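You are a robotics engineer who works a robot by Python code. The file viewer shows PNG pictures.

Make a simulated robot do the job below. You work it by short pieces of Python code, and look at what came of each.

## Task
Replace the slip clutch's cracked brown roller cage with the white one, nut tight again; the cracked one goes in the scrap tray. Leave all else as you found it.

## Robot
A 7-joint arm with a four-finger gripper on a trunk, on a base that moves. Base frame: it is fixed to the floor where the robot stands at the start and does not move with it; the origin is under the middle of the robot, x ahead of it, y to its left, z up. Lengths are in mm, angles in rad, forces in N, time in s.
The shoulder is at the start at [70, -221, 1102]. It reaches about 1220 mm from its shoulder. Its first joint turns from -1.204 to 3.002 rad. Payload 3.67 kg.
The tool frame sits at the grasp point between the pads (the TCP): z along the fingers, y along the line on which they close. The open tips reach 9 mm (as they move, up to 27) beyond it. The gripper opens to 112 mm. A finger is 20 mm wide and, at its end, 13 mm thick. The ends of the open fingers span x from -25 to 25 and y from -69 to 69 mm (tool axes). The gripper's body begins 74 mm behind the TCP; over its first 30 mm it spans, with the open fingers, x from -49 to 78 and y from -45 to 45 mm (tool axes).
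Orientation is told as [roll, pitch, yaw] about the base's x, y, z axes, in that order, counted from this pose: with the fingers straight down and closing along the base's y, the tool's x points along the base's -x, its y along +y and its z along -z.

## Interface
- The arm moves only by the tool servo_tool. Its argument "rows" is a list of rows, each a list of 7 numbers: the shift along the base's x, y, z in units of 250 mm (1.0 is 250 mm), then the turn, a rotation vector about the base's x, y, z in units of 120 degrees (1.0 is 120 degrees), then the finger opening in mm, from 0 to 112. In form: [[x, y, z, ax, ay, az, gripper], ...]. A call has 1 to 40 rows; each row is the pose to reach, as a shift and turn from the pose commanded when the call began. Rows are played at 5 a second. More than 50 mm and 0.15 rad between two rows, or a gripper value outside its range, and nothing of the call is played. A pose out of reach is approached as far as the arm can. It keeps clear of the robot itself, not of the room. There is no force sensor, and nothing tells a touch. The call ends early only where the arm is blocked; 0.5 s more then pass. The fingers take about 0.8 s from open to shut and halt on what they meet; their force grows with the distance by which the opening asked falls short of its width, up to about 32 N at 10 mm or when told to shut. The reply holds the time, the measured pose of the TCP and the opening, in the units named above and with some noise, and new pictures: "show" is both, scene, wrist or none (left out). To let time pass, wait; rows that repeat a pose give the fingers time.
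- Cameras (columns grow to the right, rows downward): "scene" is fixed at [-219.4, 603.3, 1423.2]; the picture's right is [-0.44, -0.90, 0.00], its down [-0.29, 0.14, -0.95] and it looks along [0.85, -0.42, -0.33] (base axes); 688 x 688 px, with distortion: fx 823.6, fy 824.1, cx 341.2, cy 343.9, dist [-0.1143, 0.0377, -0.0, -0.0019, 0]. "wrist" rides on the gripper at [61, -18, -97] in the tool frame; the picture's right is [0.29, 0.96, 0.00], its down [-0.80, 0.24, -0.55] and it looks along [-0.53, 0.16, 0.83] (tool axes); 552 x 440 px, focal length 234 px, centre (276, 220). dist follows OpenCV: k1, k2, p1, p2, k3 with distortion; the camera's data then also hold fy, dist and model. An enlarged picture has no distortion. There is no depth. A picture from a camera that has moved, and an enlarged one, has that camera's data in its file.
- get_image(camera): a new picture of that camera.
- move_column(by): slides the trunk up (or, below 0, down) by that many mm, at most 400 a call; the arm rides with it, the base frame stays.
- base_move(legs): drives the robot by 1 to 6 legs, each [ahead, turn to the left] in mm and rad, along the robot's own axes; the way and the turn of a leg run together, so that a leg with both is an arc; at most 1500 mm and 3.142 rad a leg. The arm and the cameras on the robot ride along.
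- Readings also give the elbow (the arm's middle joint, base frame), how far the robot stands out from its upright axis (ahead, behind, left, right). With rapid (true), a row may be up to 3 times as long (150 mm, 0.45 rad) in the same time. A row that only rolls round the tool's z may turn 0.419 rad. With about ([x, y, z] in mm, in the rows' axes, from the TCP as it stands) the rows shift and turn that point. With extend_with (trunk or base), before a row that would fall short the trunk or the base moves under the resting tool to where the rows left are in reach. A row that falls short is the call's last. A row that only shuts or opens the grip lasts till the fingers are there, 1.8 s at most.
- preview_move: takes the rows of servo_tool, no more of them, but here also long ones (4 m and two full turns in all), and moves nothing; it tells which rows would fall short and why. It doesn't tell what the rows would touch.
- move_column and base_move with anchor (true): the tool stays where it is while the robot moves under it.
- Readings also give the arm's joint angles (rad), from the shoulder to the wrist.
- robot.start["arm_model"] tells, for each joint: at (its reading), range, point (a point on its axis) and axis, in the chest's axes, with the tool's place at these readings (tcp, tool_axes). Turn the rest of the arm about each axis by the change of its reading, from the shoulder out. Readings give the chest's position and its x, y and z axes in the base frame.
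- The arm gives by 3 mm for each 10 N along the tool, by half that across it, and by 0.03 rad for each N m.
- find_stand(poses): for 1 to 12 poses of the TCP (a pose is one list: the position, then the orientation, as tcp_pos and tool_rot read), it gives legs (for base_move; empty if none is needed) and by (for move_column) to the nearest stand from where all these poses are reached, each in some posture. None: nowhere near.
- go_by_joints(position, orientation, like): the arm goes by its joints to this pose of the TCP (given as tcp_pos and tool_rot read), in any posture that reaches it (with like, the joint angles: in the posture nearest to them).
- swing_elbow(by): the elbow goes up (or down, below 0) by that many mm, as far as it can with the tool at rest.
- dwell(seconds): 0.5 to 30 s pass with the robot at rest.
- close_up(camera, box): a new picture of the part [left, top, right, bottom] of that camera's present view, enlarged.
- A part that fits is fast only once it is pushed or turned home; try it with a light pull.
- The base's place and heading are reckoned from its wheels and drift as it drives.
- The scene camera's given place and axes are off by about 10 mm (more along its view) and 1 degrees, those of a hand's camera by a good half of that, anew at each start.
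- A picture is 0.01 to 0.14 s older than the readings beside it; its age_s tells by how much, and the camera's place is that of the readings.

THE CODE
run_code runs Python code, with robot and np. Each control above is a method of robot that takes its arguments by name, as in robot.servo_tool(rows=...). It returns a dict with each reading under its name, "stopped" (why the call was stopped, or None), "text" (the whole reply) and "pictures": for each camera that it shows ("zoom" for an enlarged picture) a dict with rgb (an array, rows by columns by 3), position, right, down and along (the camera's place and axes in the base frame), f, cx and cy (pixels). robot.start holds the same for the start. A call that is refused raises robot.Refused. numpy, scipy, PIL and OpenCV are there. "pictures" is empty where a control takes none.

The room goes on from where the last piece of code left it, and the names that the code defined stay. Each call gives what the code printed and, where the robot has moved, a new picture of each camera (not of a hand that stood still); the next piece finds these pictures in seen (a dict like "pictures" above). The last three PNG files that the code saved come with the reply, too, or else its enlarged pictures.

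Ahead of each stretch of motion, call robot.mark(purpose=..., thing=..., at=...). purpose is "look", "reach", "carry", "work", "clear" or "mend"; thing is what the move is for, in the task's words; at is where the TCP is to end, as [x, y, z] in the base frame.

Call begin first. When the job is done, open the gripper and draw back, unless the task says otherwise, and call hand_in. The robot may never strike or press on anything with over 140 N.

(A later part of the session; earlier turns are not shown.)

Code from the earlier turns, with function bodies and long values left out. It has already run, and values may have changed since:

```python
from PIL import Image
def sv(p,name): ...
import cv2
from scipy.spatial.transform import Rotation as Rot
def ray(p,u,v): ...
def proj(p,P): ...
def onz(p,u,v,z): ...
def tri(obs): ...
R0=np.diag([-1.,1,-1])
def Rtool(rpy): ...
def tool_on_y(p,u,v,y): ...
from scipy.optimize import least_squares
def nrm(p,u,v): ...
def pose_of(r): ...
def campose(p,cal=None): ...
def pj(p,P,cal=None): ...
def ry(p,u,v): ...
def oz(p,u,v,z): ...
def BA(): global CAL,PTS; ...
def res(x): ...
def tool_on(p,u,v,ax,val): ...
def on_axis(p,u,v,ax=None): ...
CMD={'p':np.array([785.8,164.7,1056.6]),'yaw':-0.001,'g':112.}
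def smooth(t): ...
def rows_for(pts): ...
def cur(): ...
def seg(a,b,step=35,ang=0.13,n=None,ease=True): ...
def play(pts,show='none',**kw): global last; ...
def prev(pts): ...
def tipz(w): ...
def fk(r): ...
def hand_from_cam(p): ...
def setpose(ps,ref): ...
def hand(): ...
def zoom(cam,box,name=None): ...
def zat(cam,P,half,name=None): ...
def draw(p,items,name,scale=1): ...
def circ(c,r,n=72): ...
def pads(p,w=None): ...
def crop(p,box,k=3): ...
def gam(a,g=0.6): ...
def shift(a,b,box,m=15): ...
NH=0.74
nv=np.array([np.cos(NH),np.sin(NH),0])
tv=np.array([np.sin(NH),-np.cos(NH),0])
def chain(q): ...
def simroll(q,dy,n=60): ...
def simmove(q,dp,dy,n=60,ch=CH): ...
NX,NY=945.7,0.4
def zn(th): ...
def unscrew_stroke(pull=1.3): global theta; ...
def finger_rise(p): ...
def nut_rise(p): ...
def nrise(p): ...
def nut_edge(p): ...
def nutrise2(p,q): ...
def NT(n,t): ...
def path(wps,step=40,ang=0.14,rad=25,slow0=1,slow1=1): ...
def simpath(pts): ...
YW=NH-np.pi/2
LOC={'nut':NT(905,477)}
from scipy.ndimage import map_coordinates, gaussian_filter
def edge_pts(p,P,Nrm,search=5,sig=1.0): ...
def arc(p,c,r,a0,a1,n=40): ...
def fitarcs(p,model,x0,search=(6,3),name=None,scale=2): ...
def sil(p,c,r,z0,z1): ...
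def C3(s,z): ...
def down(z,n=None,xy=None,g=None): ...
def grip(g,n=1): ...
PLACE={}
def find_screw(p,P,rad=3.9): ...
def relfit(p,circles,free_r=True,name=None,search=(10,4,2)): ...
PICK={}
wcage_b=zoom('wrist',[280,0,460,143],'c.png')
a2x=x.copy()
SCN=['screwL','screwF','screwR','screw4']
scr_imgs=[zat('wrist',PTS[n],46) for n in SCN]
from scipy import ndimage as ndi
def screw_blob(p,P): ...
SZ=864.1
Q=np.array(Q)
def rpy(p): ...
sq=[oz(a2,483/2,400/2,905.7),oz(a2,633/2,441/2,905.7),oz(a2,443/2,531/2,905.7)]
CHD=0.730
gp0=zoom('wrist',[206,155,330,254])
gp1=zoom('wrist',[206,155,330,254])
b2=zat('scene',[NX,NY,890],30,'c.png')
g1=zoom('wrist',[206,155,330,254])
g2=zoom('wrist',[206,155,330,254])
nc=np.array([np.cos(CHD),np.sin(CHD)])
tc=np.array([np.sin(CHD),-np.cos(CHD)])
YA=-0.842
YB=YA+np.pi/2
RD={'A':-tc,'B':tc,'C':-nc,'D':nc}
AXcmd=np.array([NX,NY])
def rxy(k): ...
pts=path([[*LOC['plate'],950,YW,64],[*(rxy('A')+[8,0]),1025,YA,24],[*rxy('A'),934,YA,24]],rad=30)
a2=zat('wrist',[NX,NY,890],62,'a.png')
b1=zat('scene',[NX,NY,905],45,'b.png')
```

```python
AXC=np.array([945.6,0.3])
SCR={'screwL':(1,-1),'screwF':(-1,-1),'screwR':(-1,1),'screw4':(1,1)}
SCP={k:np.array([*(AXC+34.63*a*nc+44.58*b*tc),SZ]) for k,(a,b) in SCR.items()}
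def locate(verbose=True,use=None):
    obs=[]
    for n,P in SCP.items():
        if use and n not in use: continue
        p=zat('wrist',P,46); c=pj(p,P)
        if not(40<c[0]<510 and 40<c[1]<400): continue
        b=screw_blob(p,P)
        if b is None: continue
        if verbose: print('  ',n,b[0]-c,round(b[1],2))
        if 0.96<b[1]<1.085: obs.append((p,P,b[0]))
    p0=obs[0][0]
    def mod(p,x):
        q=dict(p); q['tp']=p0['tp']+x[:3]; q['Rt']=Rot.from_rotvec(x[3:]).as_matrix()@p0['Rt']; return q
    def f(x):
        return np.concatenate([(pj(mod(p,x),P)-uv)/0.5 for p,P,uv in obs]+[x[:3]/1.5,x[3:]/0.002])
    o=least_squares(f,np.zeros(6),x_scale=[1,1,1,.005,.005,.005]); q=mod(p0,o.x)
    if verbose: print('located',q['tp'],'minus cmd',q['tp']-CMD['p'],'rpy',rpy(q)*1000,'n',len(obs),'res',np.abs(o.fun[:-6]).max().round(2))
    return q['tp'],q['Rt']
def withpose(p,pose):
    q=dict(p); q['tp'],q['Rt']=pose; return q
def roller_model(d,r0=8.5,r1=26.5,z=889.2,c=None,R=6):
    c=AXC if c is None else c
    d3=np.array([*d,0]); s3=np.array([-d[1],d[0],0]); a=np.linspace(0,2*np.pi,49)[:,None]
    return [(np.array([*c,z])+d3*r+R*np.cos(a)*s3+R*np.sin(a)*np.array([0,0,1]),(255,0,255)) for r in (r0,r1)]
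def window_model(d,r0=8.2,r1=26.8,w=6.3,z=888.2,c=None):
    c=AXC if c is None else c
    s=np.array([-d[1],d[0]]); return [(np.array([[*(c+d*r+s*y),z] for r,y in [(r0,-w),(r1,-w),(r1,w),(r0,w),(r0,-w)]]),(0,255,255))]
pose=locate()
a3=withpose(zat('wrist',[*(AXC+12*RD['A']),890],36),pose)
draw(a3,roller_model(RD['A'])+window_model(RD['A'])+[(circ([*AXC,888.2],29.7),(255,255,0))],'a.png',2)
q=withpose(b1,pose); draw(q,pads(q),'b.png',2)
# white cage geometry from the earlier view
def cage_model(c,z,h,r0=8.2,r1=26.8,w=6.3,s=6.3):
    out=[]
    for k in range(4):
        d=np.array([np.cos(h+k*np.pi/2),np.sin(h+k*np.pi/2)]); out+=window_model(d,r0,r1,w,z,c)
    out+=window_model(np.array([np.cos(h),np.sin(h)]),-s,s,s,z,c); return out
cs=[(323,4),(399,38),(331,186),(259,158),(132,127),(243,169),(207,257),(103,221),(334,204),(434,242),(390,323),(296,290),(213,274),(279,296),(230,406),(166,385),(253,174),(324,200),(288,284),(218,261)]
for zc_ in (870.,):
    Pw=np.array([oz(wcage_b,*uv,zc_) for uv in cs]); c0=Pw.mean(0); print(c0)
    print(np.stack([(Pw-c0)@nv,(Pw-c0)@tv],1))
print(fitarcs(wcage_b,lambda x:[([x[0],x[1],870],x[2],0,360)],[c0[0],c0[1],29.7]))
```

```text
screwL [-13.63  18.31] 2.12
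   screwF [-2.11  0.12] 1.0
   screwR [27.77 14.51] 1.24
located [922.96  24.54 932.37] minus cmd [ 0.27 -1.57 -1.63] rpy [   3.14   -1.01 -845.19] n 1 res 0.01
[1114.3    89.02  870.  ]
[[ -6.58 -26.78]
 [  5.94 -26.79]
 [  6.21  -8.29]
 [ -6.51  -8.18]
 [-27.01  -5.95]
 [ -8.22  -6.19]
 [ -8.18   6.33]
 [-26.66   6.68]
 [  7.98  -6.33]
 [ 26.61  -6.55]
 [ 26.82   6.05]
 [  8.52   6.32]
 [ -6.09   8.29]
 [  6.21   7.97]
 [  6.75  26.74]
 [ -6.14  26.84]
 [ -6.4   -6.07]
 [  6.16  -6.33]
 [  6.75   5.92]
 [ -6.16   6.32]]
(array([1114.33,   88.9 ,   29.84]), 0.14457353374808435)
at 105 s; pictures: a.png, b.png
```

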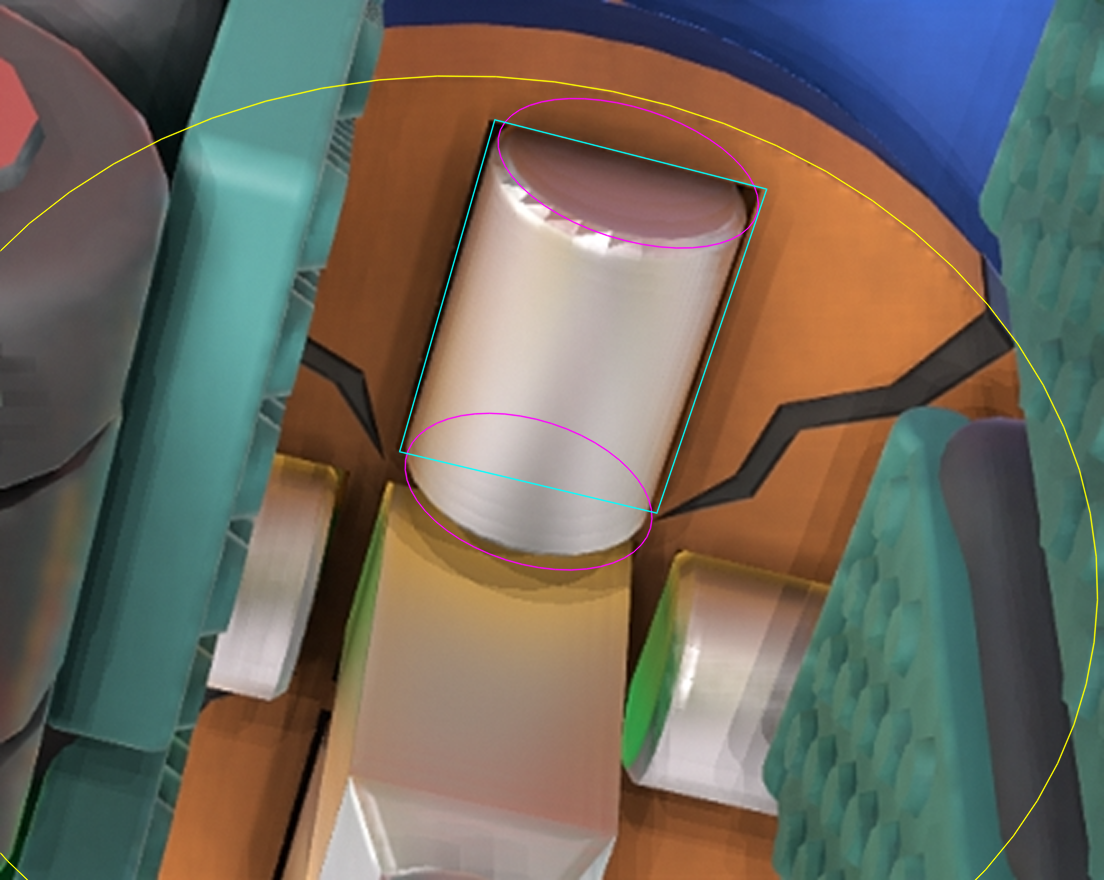

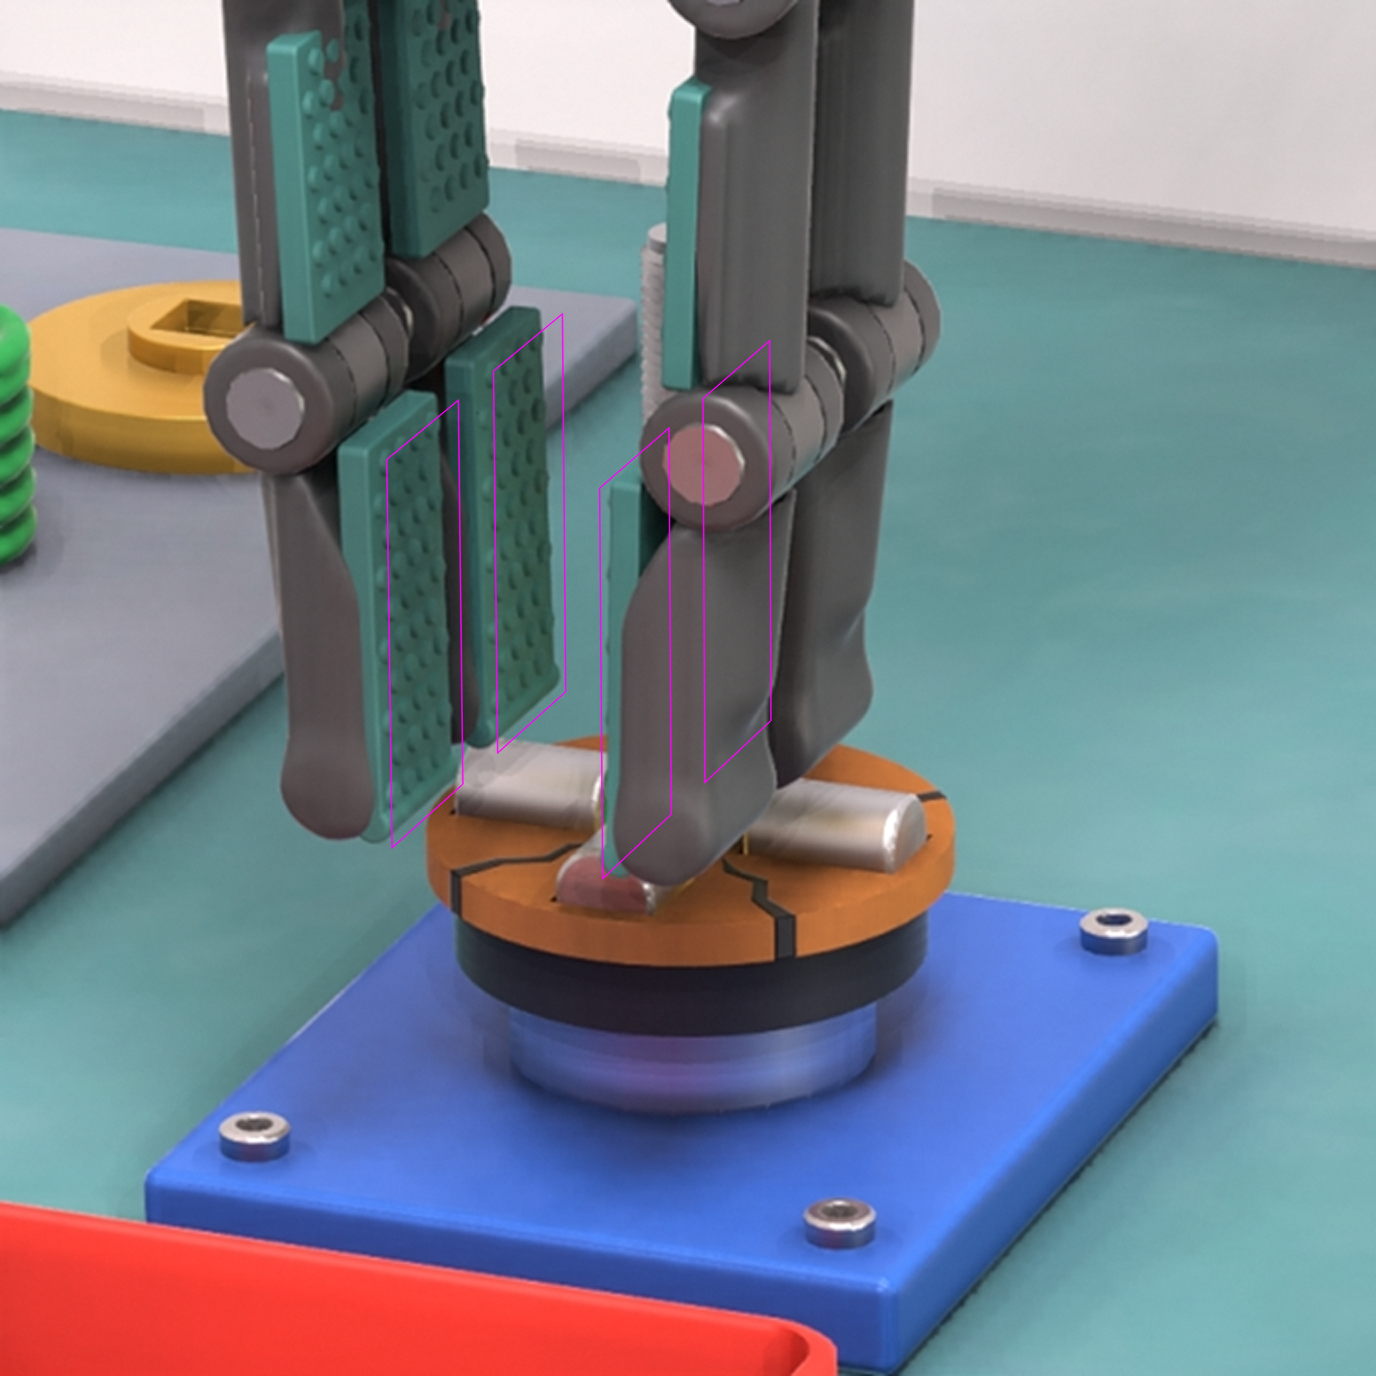

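```python
def isblue(pr): return (pr[...,2]>1.6*pr[...,0])&(pr[...,2]>1.25*pr[...,1])
def screw_fit(p,P,R=3.86):
    img=gaussian_filter(p['rgb'].astype(float),(0.7,0.7,0)); P=np.array(P,float); a=np.linspace(0,2*np.pi,72,endpoint=False)
    N_=np.stack([np.cos(a),np.sin(a),0*a],1); rr=np.arange(1.0,7.5,0.02); c=P.copy()
    for it in range(3):
        pts=[]
        for nn in N_:
            xy=pj(p,c+rr[:,None]*nn)-0.5
            if xy.min()<0 or xy[:,0].max()>551 or xy[:,1].max()>439: continue
            pr=np.stack([map_coordinates(img[...,k],[xy[:,1],xy[:,0]],order=1) for k in range(3)],1)
            b=isblue(pr); b2=np.convolve(b,np.ones(25),'valid')>=25
            if not b2.any() or b[0]: continue
            j=np.argmax(b2); q=pr[max(j-25,0)]
            if q[0]<0.7*q[1] or q[2]<0.5*q[0]: continue
            pts.append(c+rr[j]*nn)
        if len(pts)<22: return None
        pts=np.array(pts)
        o=least_squares(lambda x:np.linalg.norm(pts[:,:2]-x,axis=1)-R,c[:2],loss='cauchy',f_scale=0.08); c[:2]=o.x
    good=(np.abs(o.fun)<0.2).sum()
    return pj(p,c),good,np.median(o.fun)
for n,p in zip(SCN,scr_imgs): print(n,screw_blob(p,PTS[n]),screw_fit(p,PTS[n]))
ST=np.array([*AXC,959.0])
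def locate(verbose=True,extra=None,shaft=None):
    obs=[]
    for n,P in SCP.items():
        p=zat('wrist',P,46); c=pj(p,P)
        if not(40<c[0]<510 and 40<c[1]<400): continue
        b=screw_fit(p,P)
        if b is None: continue
        if verbose: print('  ',n,b[0]-c,b[1],round(b[2],2))
        if b[1]>=24: obs.append((p,P,b[0]))
    if extra: obs+=extra
    p0=obs[0][0]
    def mod(p,x):
        q=dict(p); q['tp']=p0['tp']+x[:3]; q['Rt']=Rot.from_rotvec(x[3:]).as_matrix()@p0['Rt']; return q
    def f(x):
        return np.concatenate([(pj(mod(p,x),P)-uv)/0.5 for p,P,uv in obs]+[x[:3]/1.5,x[3:]/0.002])
    o=least_squares(f,np.zeros(6),x_scale=[1,1,1,.005,.005,.005]); q=mod(p0,o.x)
    if verbose: print('located',q['tp'],'minus cmd',q['tp']-CMD['p'],'rpy',rpy(q)*1000,'n',len(obs),'res',np.abs(o.fun[:-6]).max().round(2))
    return q['tp'],q['Rt']
pose=locate()
ps=withpose(zat('wrist',ST,46),pose); print(pj(ps,ST))
print(fitarcs(ps,lambda x:[([x[0],x[1],959],x[2],0,360)],[*AXC,4.0],search=(12,5,2),name='a.png'))
q=withpose(b1,pose); draw(q,pads(q),'b.png',2)
for uv in [(265/2,405/2),(704/2,462/2)]: print(tool_on(q,*uv,0,27))
```

```text
screwL (array([266.84, 222.78]), np.float64(1.010955776621332)) (array([266.83, 222.99]), np.int64(72), np.float64(0.01914708120646824))
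screwF (array([268.41, 221.86]), np.float64(1.0231408182871986)) (array([268.6 , 222.16]), np.int64(72), np.float64(0.04205987305254322))
screwR (array([269.11, 219.25]), np.float64(1.031776532219337)) (array([269.07, 219.57]), np.int64(70), np.float64(0.07956085875397023))
screw4 (array([269.91, 222.3 ]), np.float64(1.0657445592998522)) (array([270.39, 223.42]), np.int64(43), np.float64(0.056985415502382786))
   screwL [-5.47 -0.25] 49 -0.0
   screwF [-2.01  0.54] 72 0.01
located [922.74  24.96 933.48] minus cmd [ 0.05 -1.15 -0.52] rpy [   3.07   -0.93 -844.86] n 2 res 0.11
[271.74 211.49]
(array([945.21,   0.58,   3.91]), 0.14273048299702912)
[ 27.    25.35 -22.53]
[ 27.   -25.45 -22.68]
at 105 s; pictures: a.png, b.png
```

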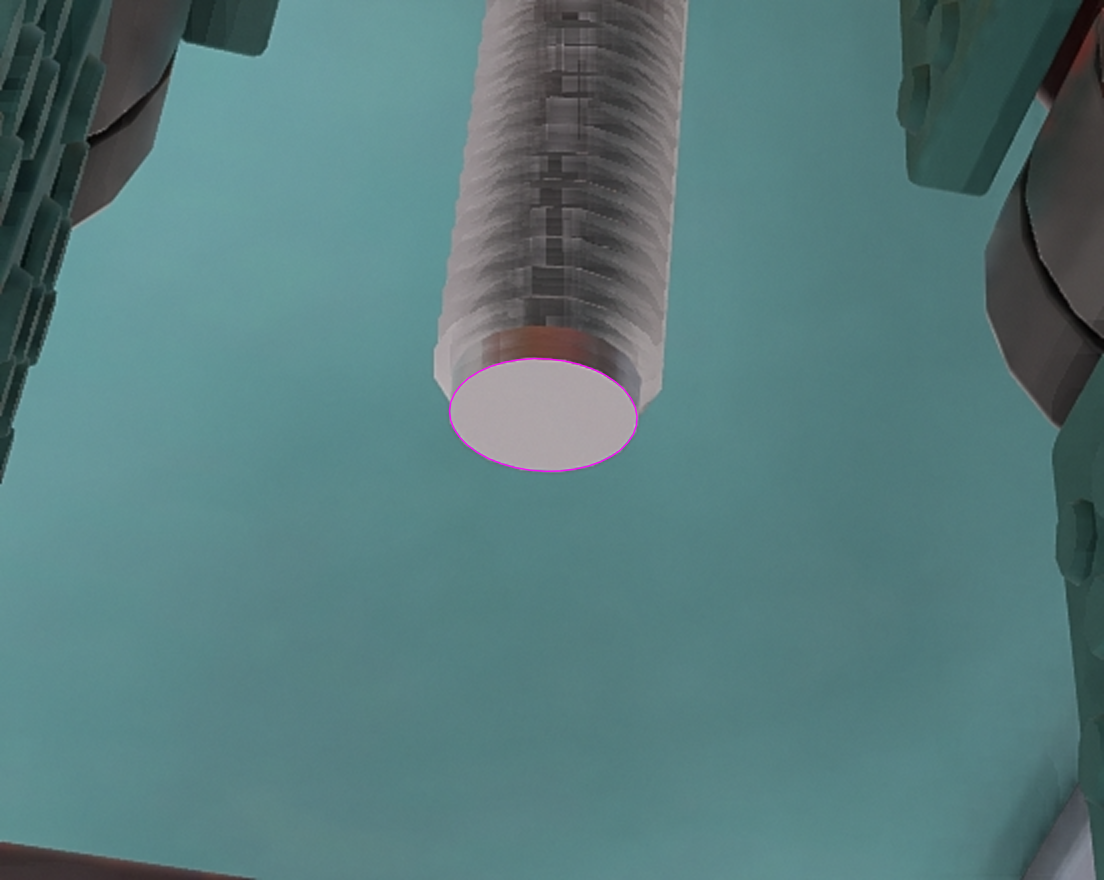

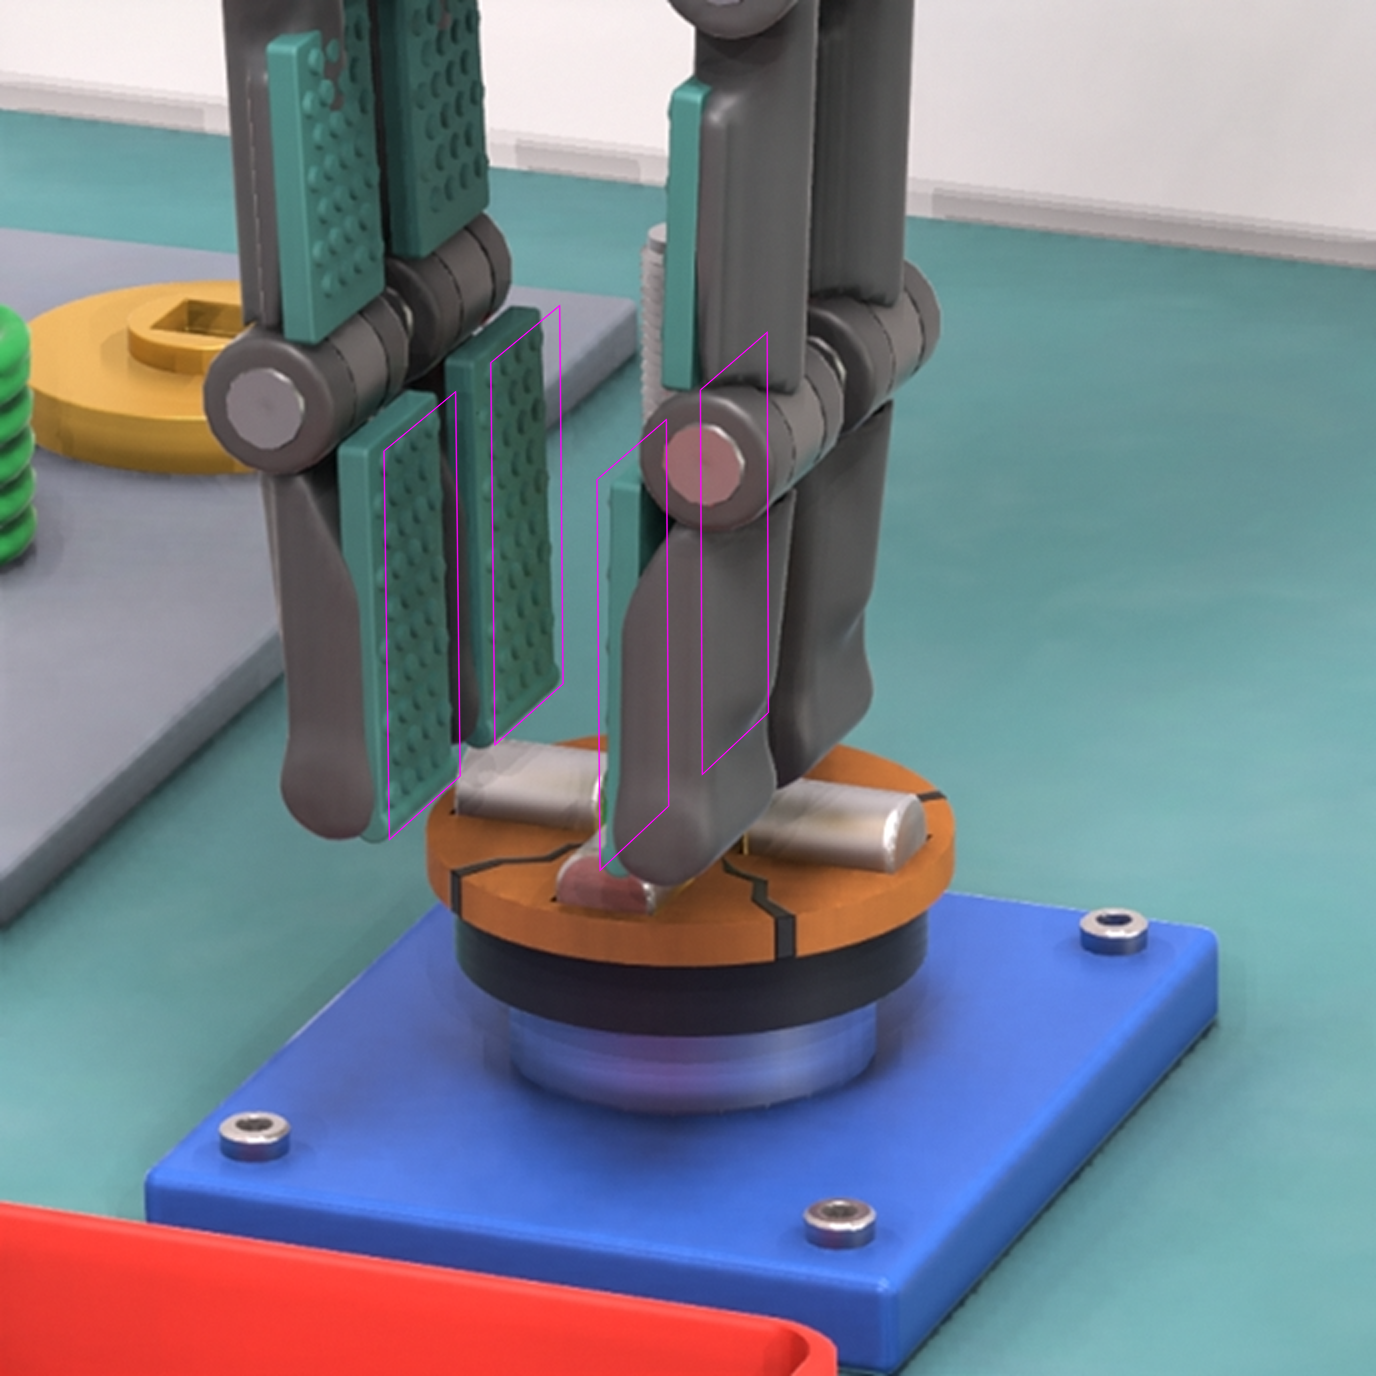

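```python
xy=rxy('A')+[-0.1,0.8]
play(down(915.0,xy=xy,g=18))
pose=locate()
b1=zat('scene',[NX,NY,900],35); q=withpose(b1,pose); draw(q,pads(q),'b.png',1.5)
a3=withpose(zat('wrist',[*(AXC+12*RD['A']),890],46),pose)
draw(a3,roller_model(RD['A'])+window_model(RD['A']),'a.png',2)
print('roller in tool',pose[1].T@(np.array([*(AXC+17.5*RD['A']),889.2])-pose[0]))
```

```text
t 106.5 cmd [922.59  26.91 915.    -0.84  18.  ] tcp [923.3, 26.7, 916.0] err [ 0.71 -0.21  1.  ] rot [-0.001, -0.003, -0.845] grip 18.2 j [2.543, 0.045, 0.62, 2.157, -0.681, -0.609, 1.944]
   screwL [-11.36 -16.21] 42 0.02
   screwF [-17.57 -18.91] 71 0.02
located [923.06  26.3  915.67] minus cmd [ 0.46 -0.61  0.67] rpy [   1.06   -0.97 -845.18] n 2 res 0.07
roller in tool [-16.89  -0.5   26.49]
at 107 s; pictures: scene, wrist, b.png, a.png
```

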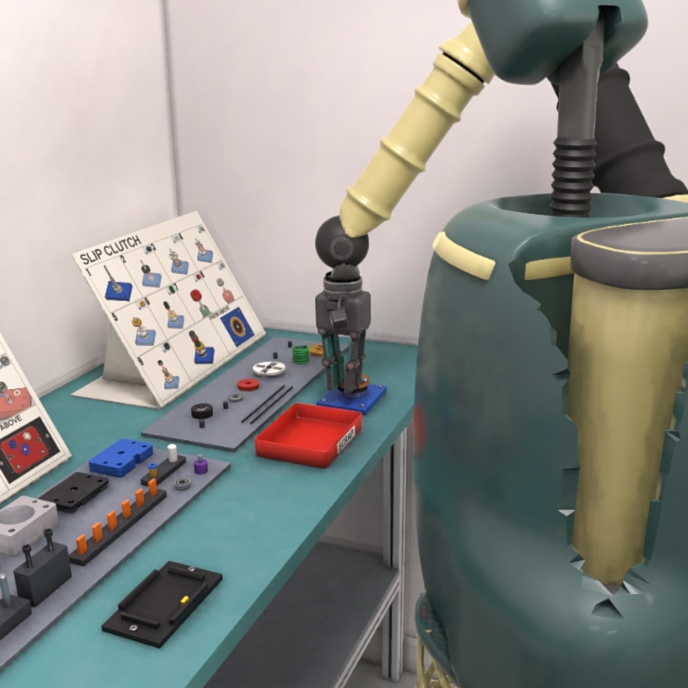

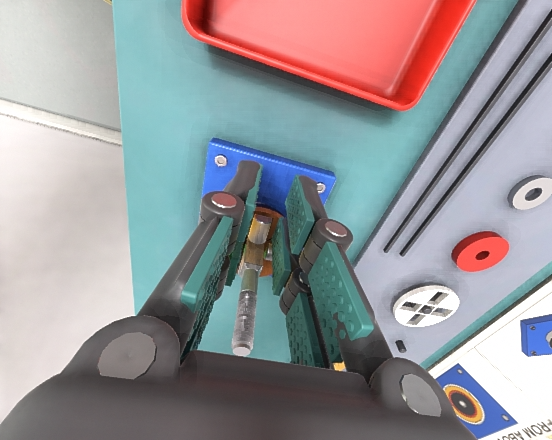

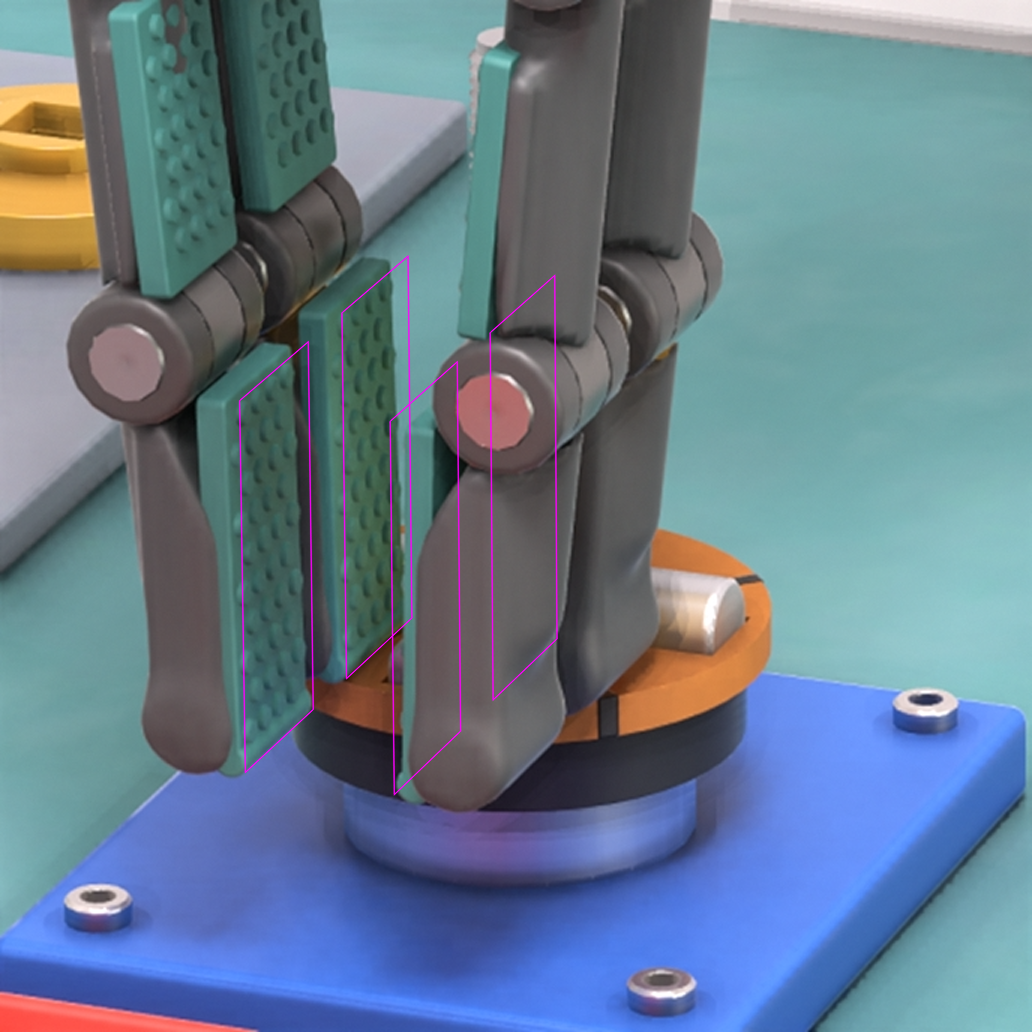

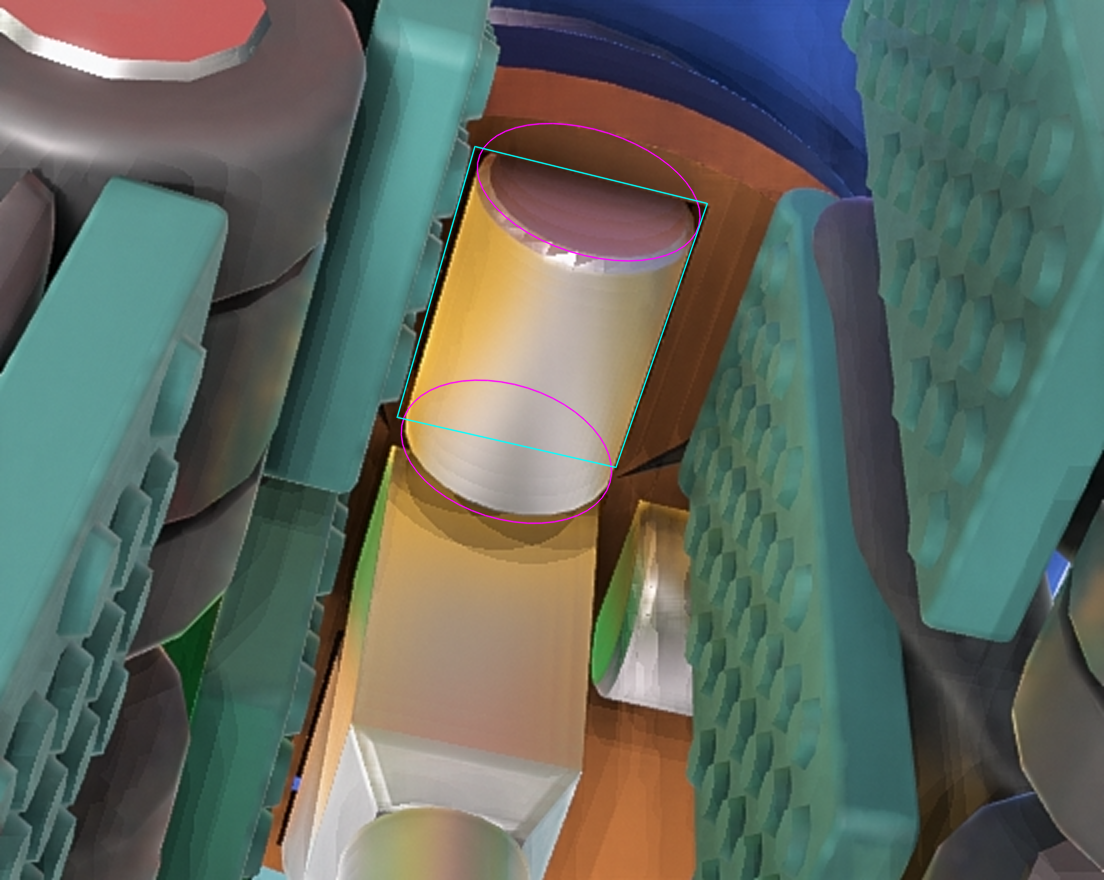

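```python
play(grip(5)); PICK['A']=cur()
RB=[215,195,307,268]
gr0=zoom('wrist',RB,'a.png'); poseA=locate()
b1=zat('scene',[NX,NY,900],35,'b.png')
```

```text
t 107.3 cmd [922.59  26.91 915.    -0.84   5.  ] tcp [923.3, 26.6, 915.6] err [ 0.71 -0.31  0.6 ] rot [-0.001, -0.006, -0.846] grip 11.5 j [2.545, 0.042, 0.618, 2.157, -0.682, -0.607, 1.946]
   screwL [-1.43 -0.78] 72 0.02
   screwF [0.25 0.95] 72 0.01
located [922.96  26.33 915.28] minus cmd [ 0.37 -0.58  0.28] rpy [   1.06   -6.23 -845.01] n 2 res 0.3
at 107 s; pictures: scene, wrist, a.png, b.png
```

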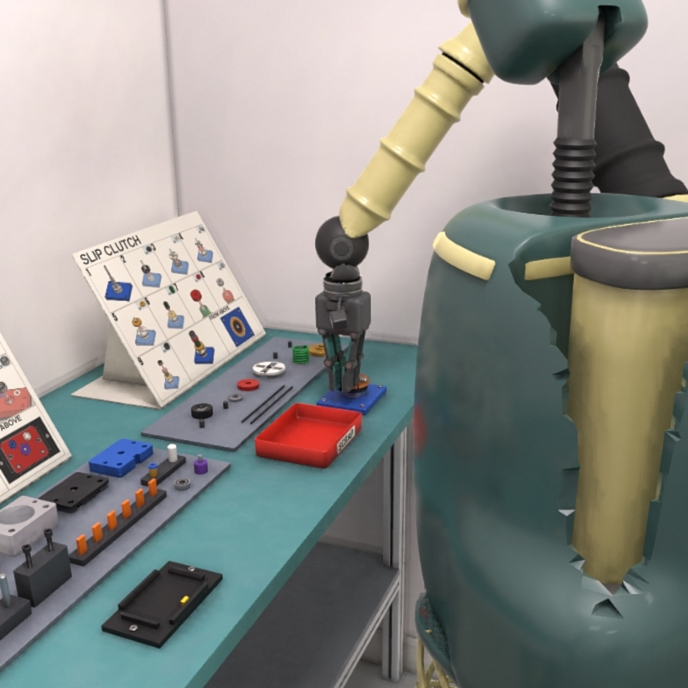

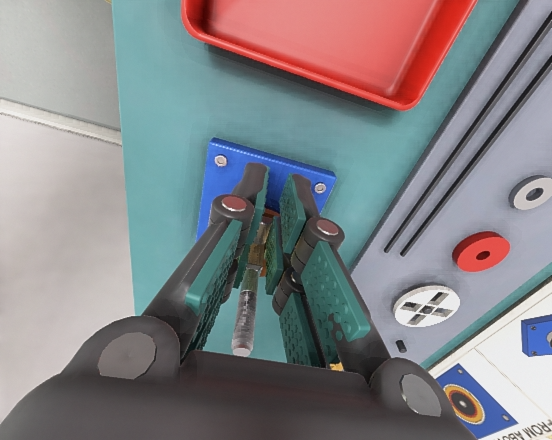

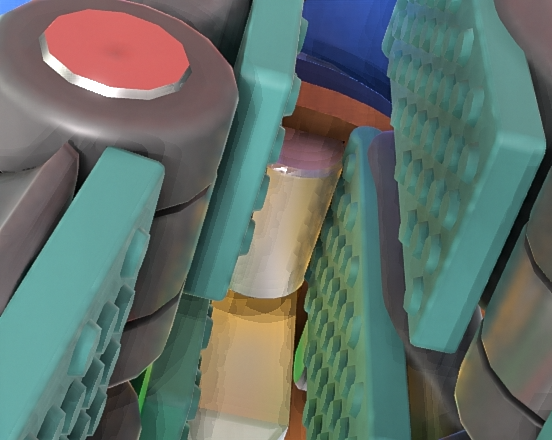

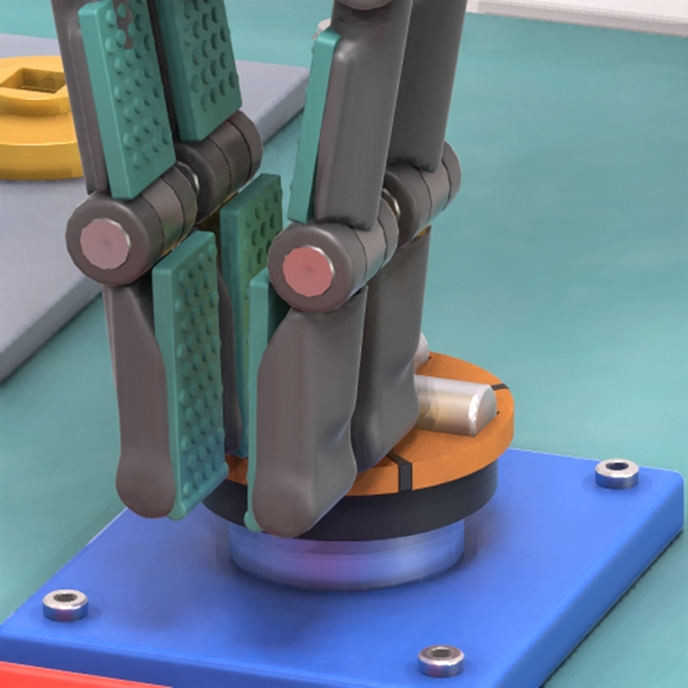

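```python
robot.mark(purpose='carry',thing='roller 1',at=[*NT(818.3,473),889])
play(down(927))
gr1=zoom('wrist',RB); Image.fromarray(np.hstack([gr0['rgb'],gr1['rgb']])).save('a.png')
b1=zat('scene',[NX,NY,900],35,'b.png')
```

```text
t 108.2 cmd [922.59  26.91 927.    -0.84   5.  ] tcp [922.6, 28.1, 926.0] err [ 0.01  1.19 -1.  ] rot [0.001, -0.006, -0.844] grip 11.5 j [2.559, 0.054, 0.627, 2.157, -0.668, -0.628, 1.936]
at 108 s; pictures: scene, wrist, a.png, b.png
```

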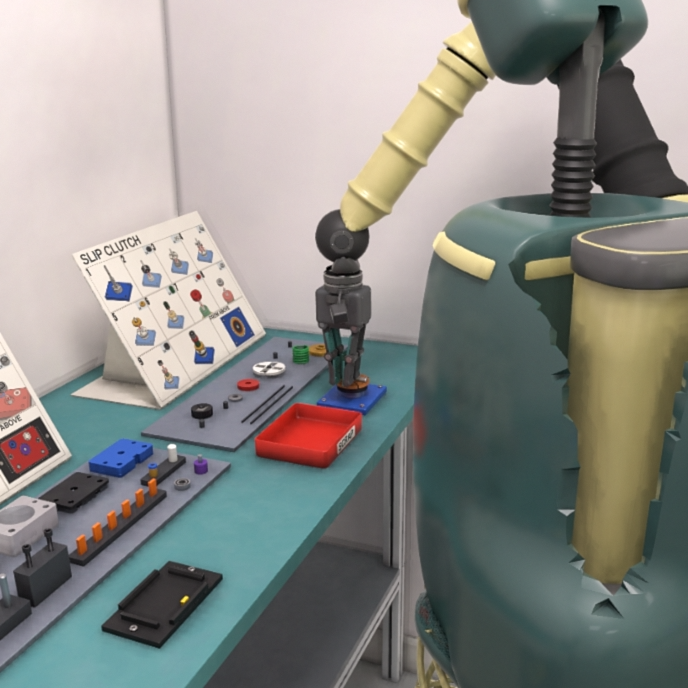

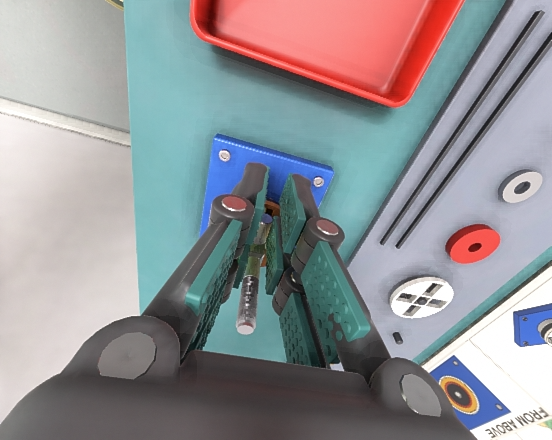

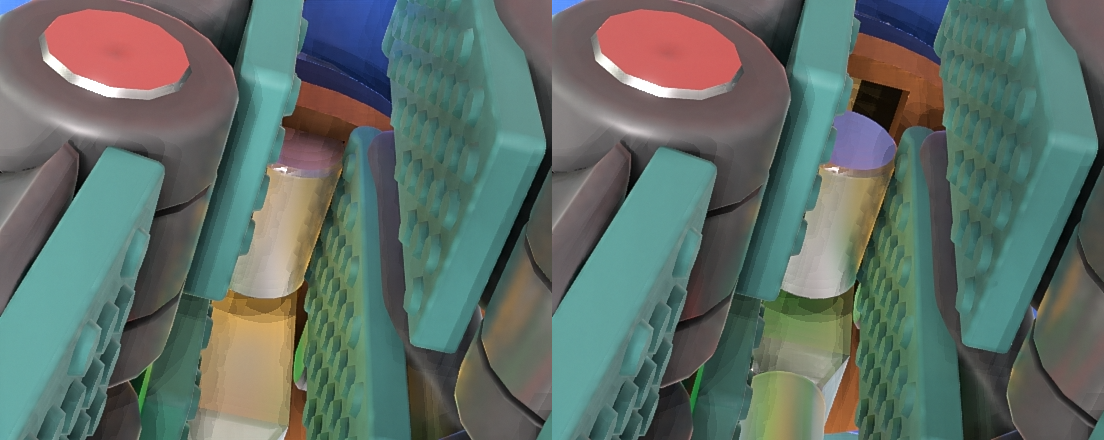

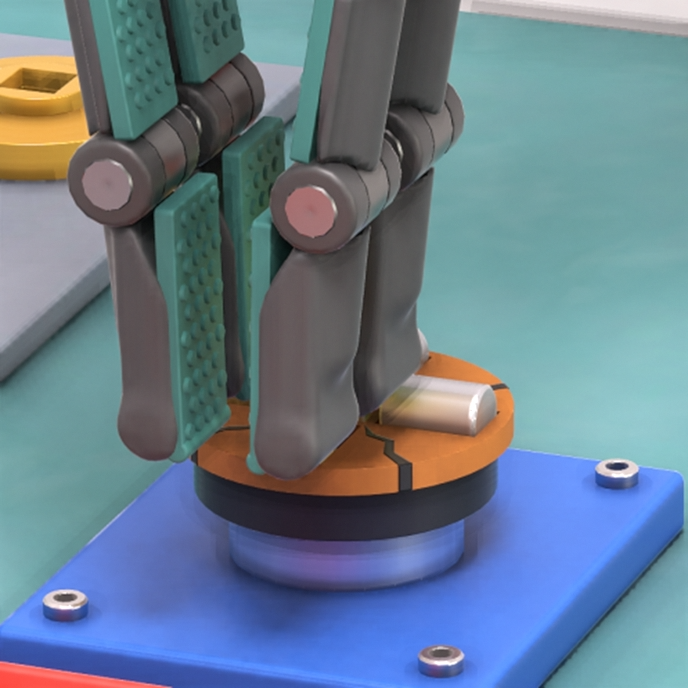

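```python
RT={'A':492,'B':519,'C':585,'D':612}; RS={'A':-17,'B':17,'C':-17,'D':17}
NR=818.3; YR=NH-np.pi/2-0.003
xy=NT(NR,RT['A']+RS['A'])
pts=path([[*(rxy('A')-14*tc),955,YA,5],[*xy,930,YR,5],[*xy,903,YR,5]],rad=20)
play(pts)
gr2=zoom('wrist',RB)
ra=zoom('wrist',[200,160,340,272]); rb=zoom('wrist',[170,250,310,362])
def rails(z=860.9,n0=NR,w=3.2,g=16.2):
    return [(np.array([[*NT(n0+s*g/2+e*w/2,t),z] for t in (471.6,640)]),(255,0,255)) for s in (1,-1) for e in (1,-1)]
draw(ra,rails(),'a.png',2); draw(rb,rails(),'c.png',1)
b1=zat('scene',[*xy,872],40,'b.png')
```

```text
t 110.8 cmd [924.58 201.   903.    -0.83   5.  ] tcp [924.4, 202.8, 902.0] err [-0.18  1.8  -1.  ] rot [-0.001, 0.004, -0.838] grip 11.5 j [2.456, -0.199, 0.784, 1.906, -0.562, -0.682, 2.032]
at 111 s; pictures: scene, wrist, a.png, c.png, b.png
```

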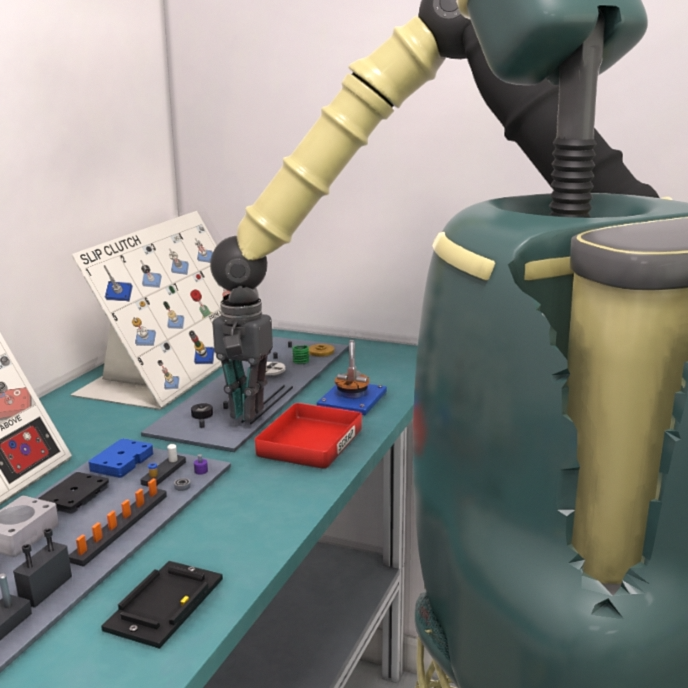

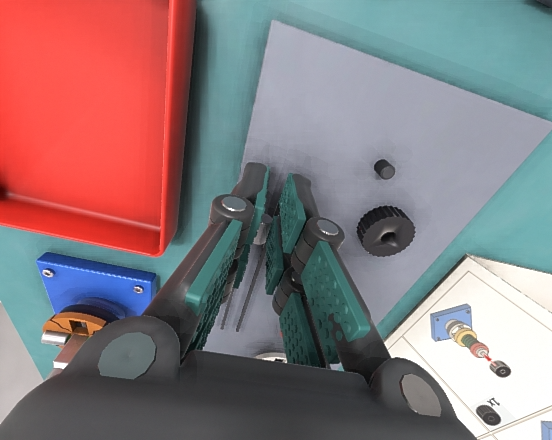

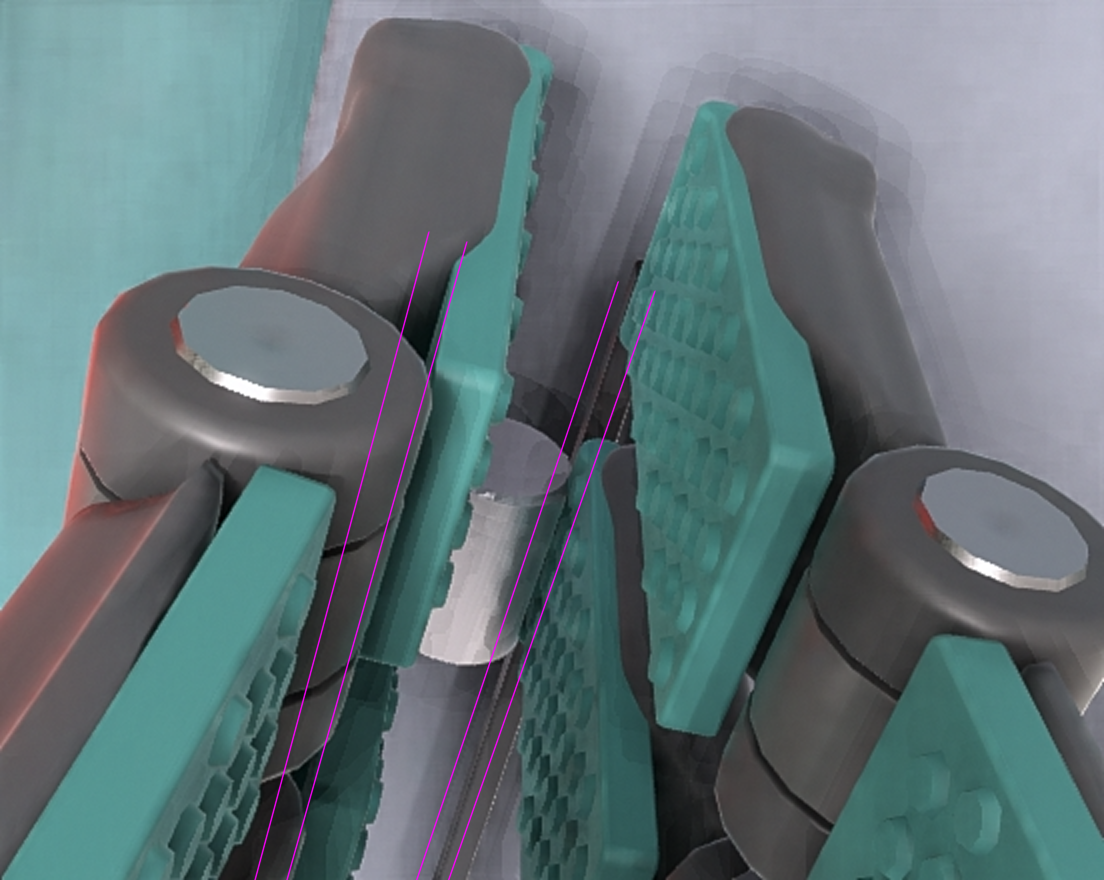

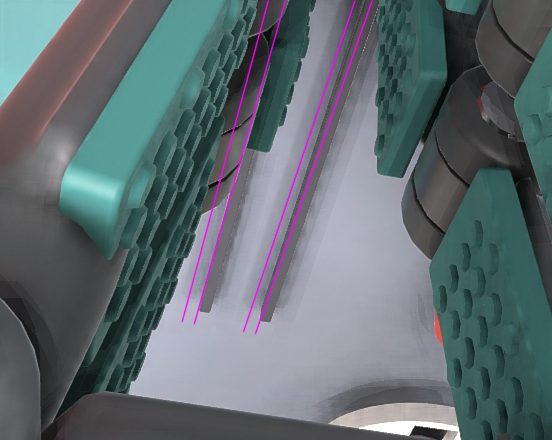

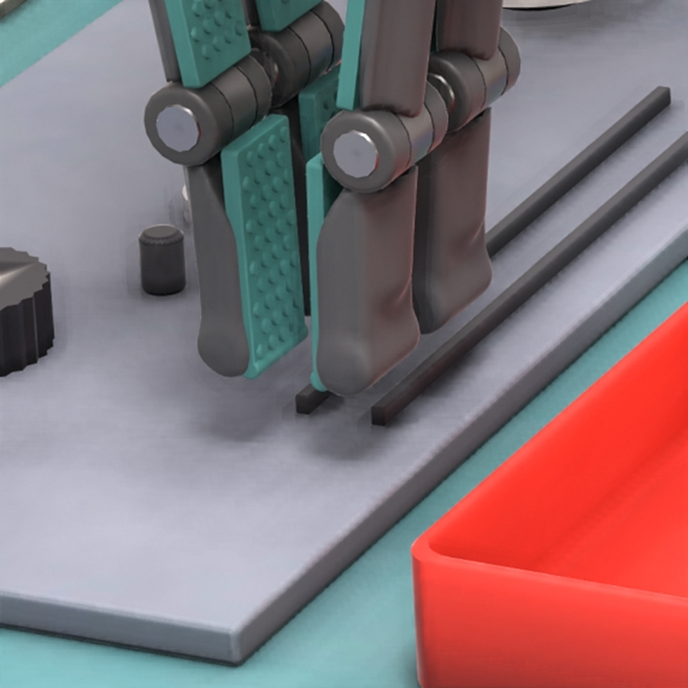

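```python
rc=zoom('wrist',[205,268,297,341]); rd=zoom('wrist',[230,180,322,253])
Image.fromarray(gam(np.hstack([crop(rc,(0,0,400,440),1.6),crop(rd,(150,0,450,440),1.6)]),0.7)).save('a.png')
print(rd['tp'],rpy(rd))
re=zat('wrist',PTS['peg1'],46,'b.png'); print(pj(re,PTS['peg1']))
print(fitarcs(re,lambda x:[([x[0],x[1],867.2],x[2],120,240)],[*PTS['peg1'][:2],4.4],search=(15,6,2)))
```

```text
[924.24 201.92 900.72] [-0.    0.   -0.84]
[276.07 219.99]
(array([944.51, 272.41,   4.35]), 0.2626854072217833)
at 111 s; pictures: a.png, b.png
```

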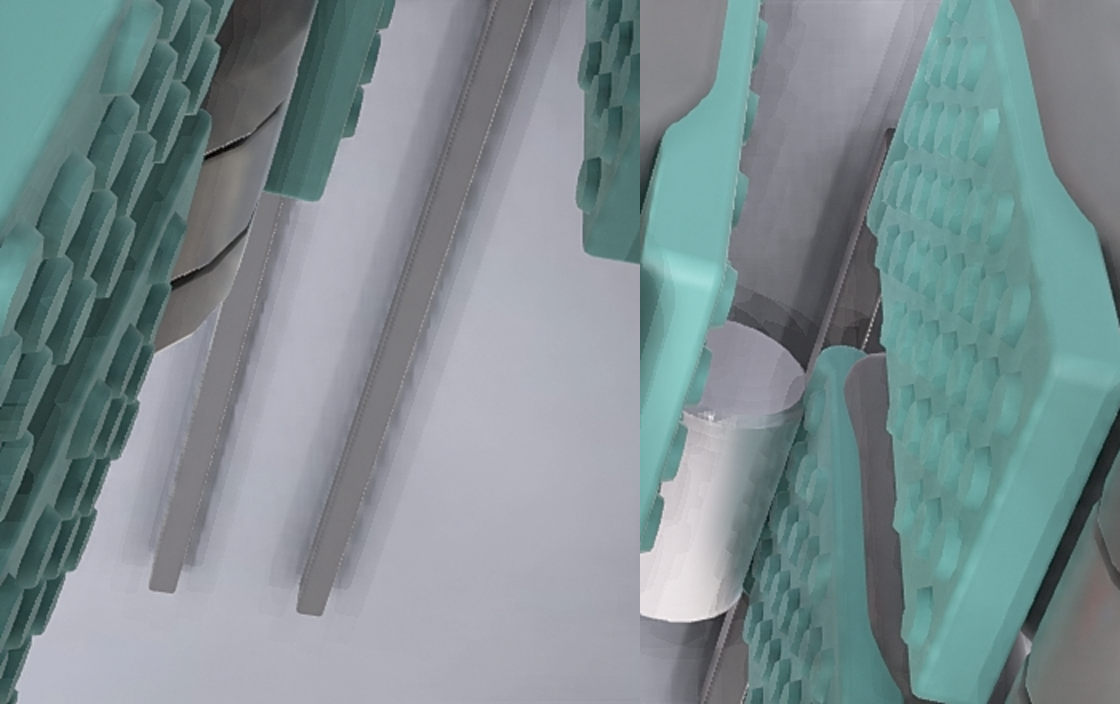

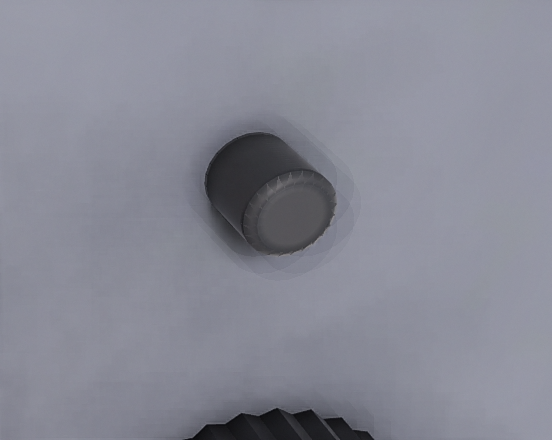

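```python
for z in (857,859,861):
    print('z',z)
    for n,p,uv in [('R inner near',rd,(150+(888-640)/1.6,146/1.6)),('R inner',rd,(150+(812-640)/1.6,370/1.6)),('R outer',rd,(150+(866-640)/1.6,345/1.6)),('R inner',rc,(497/1.6,0)),('R outer',rc,(533/1.6,0)),('R inner far',rc,(299/1.6,612/1.6)),('R outer far',rc,(323/1.6,614/1.6)),('L inner far',rc,(175/1.6,592/1.6)),('L outer far',rc,(150/1.6,589/1.6)),('L inner',rc,(280/1.6,200/1.6))]:
        P=oz(p,*uv,z); print('  ',n,round(P@nv,2),round(P@tv,1), p['Rt'].T@(P-p['tp']))
print(rd['tp']@nv,rd['tp']@tv)
```

```text
z 857
   R inner near 826.79 472.5 [ 1.4   8.13 43.72]
   R inner 826.85 492.1 [-18.12   8.28  43.63]
   R outer 830.07 488.8 [-14.85  11.49  43.65]
   R inner 827.49 543.2 [-69.25   9.18  43.4 ]
   R outer 830.48 542.3 [-68.35  12.17  43.41]
   R inner far 828.89 640.1 [-166.12   11.08   42.96]
   R outer far 831.49 639.7 [-165.75   13.68   42.96]
   L inner far 815.22 640.1 [-166.23   -2.59   42.97]
   L outer far 812.52 640.3 [-166.44   -5.29   42.97]
   L inner 814.27 574.1 [-100.18   -3.87   43.27]
z 859
   R inner near 826.46 471.5 [ 2.39  7.78 41.73]
   R inner 826.51 490.8 [-16.85   7.93  41.64]
   R outer 829.69 487.6 [-13.62  11.1   41.65]
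   R inner 827.14 541.2 [-67.25   8.82  41.41]
   R outer 830.09 540.3 [-66.36  11.77  41.41]
   R inner far 828.52 636.7 [-162.74   10.7    40.98]
   R outer far 831.09 636.3 [-162.37   13.26   40.98]
   L inner far 815.05 636.7 [-162.84   -2.78   40.98]
   L outer far 812.39 636.9 [-163.06   -5.44   40.98]
   L inner 814.11 571.6 [-97.74  -4.04  41.28]
z 861
   R inner near 826.12 470.6 [ 3.39  7.44 39.73]
   R inner 826.17 489.5 [-15.57   7.59  39.65]
   R outer 829.3 486.4 [-12.39  10.71  39.66]
   R inner 826.79 539.2 [-65.24   8.46  39.42]
   R outer 829.7 538.3 [-64.37  11.37  39.42]
   R inner far 828.16 633.3 [-159.36   10.31   38.99]
   R outer far 830.68 633.0 [-158.99   12.84   38.99]
   L inner far 814.87 633.4 [-159.46   -2.97   39.  ]
   L outer far 812.25 633.5 [-159.67   -5.59   39.  ]
   L inner 813.95 569.2 [-95.29  -4.22  39.29]
818.6713239364583 474.09083783237645
at 111 s; pictures: none, as the robot has not moved
```

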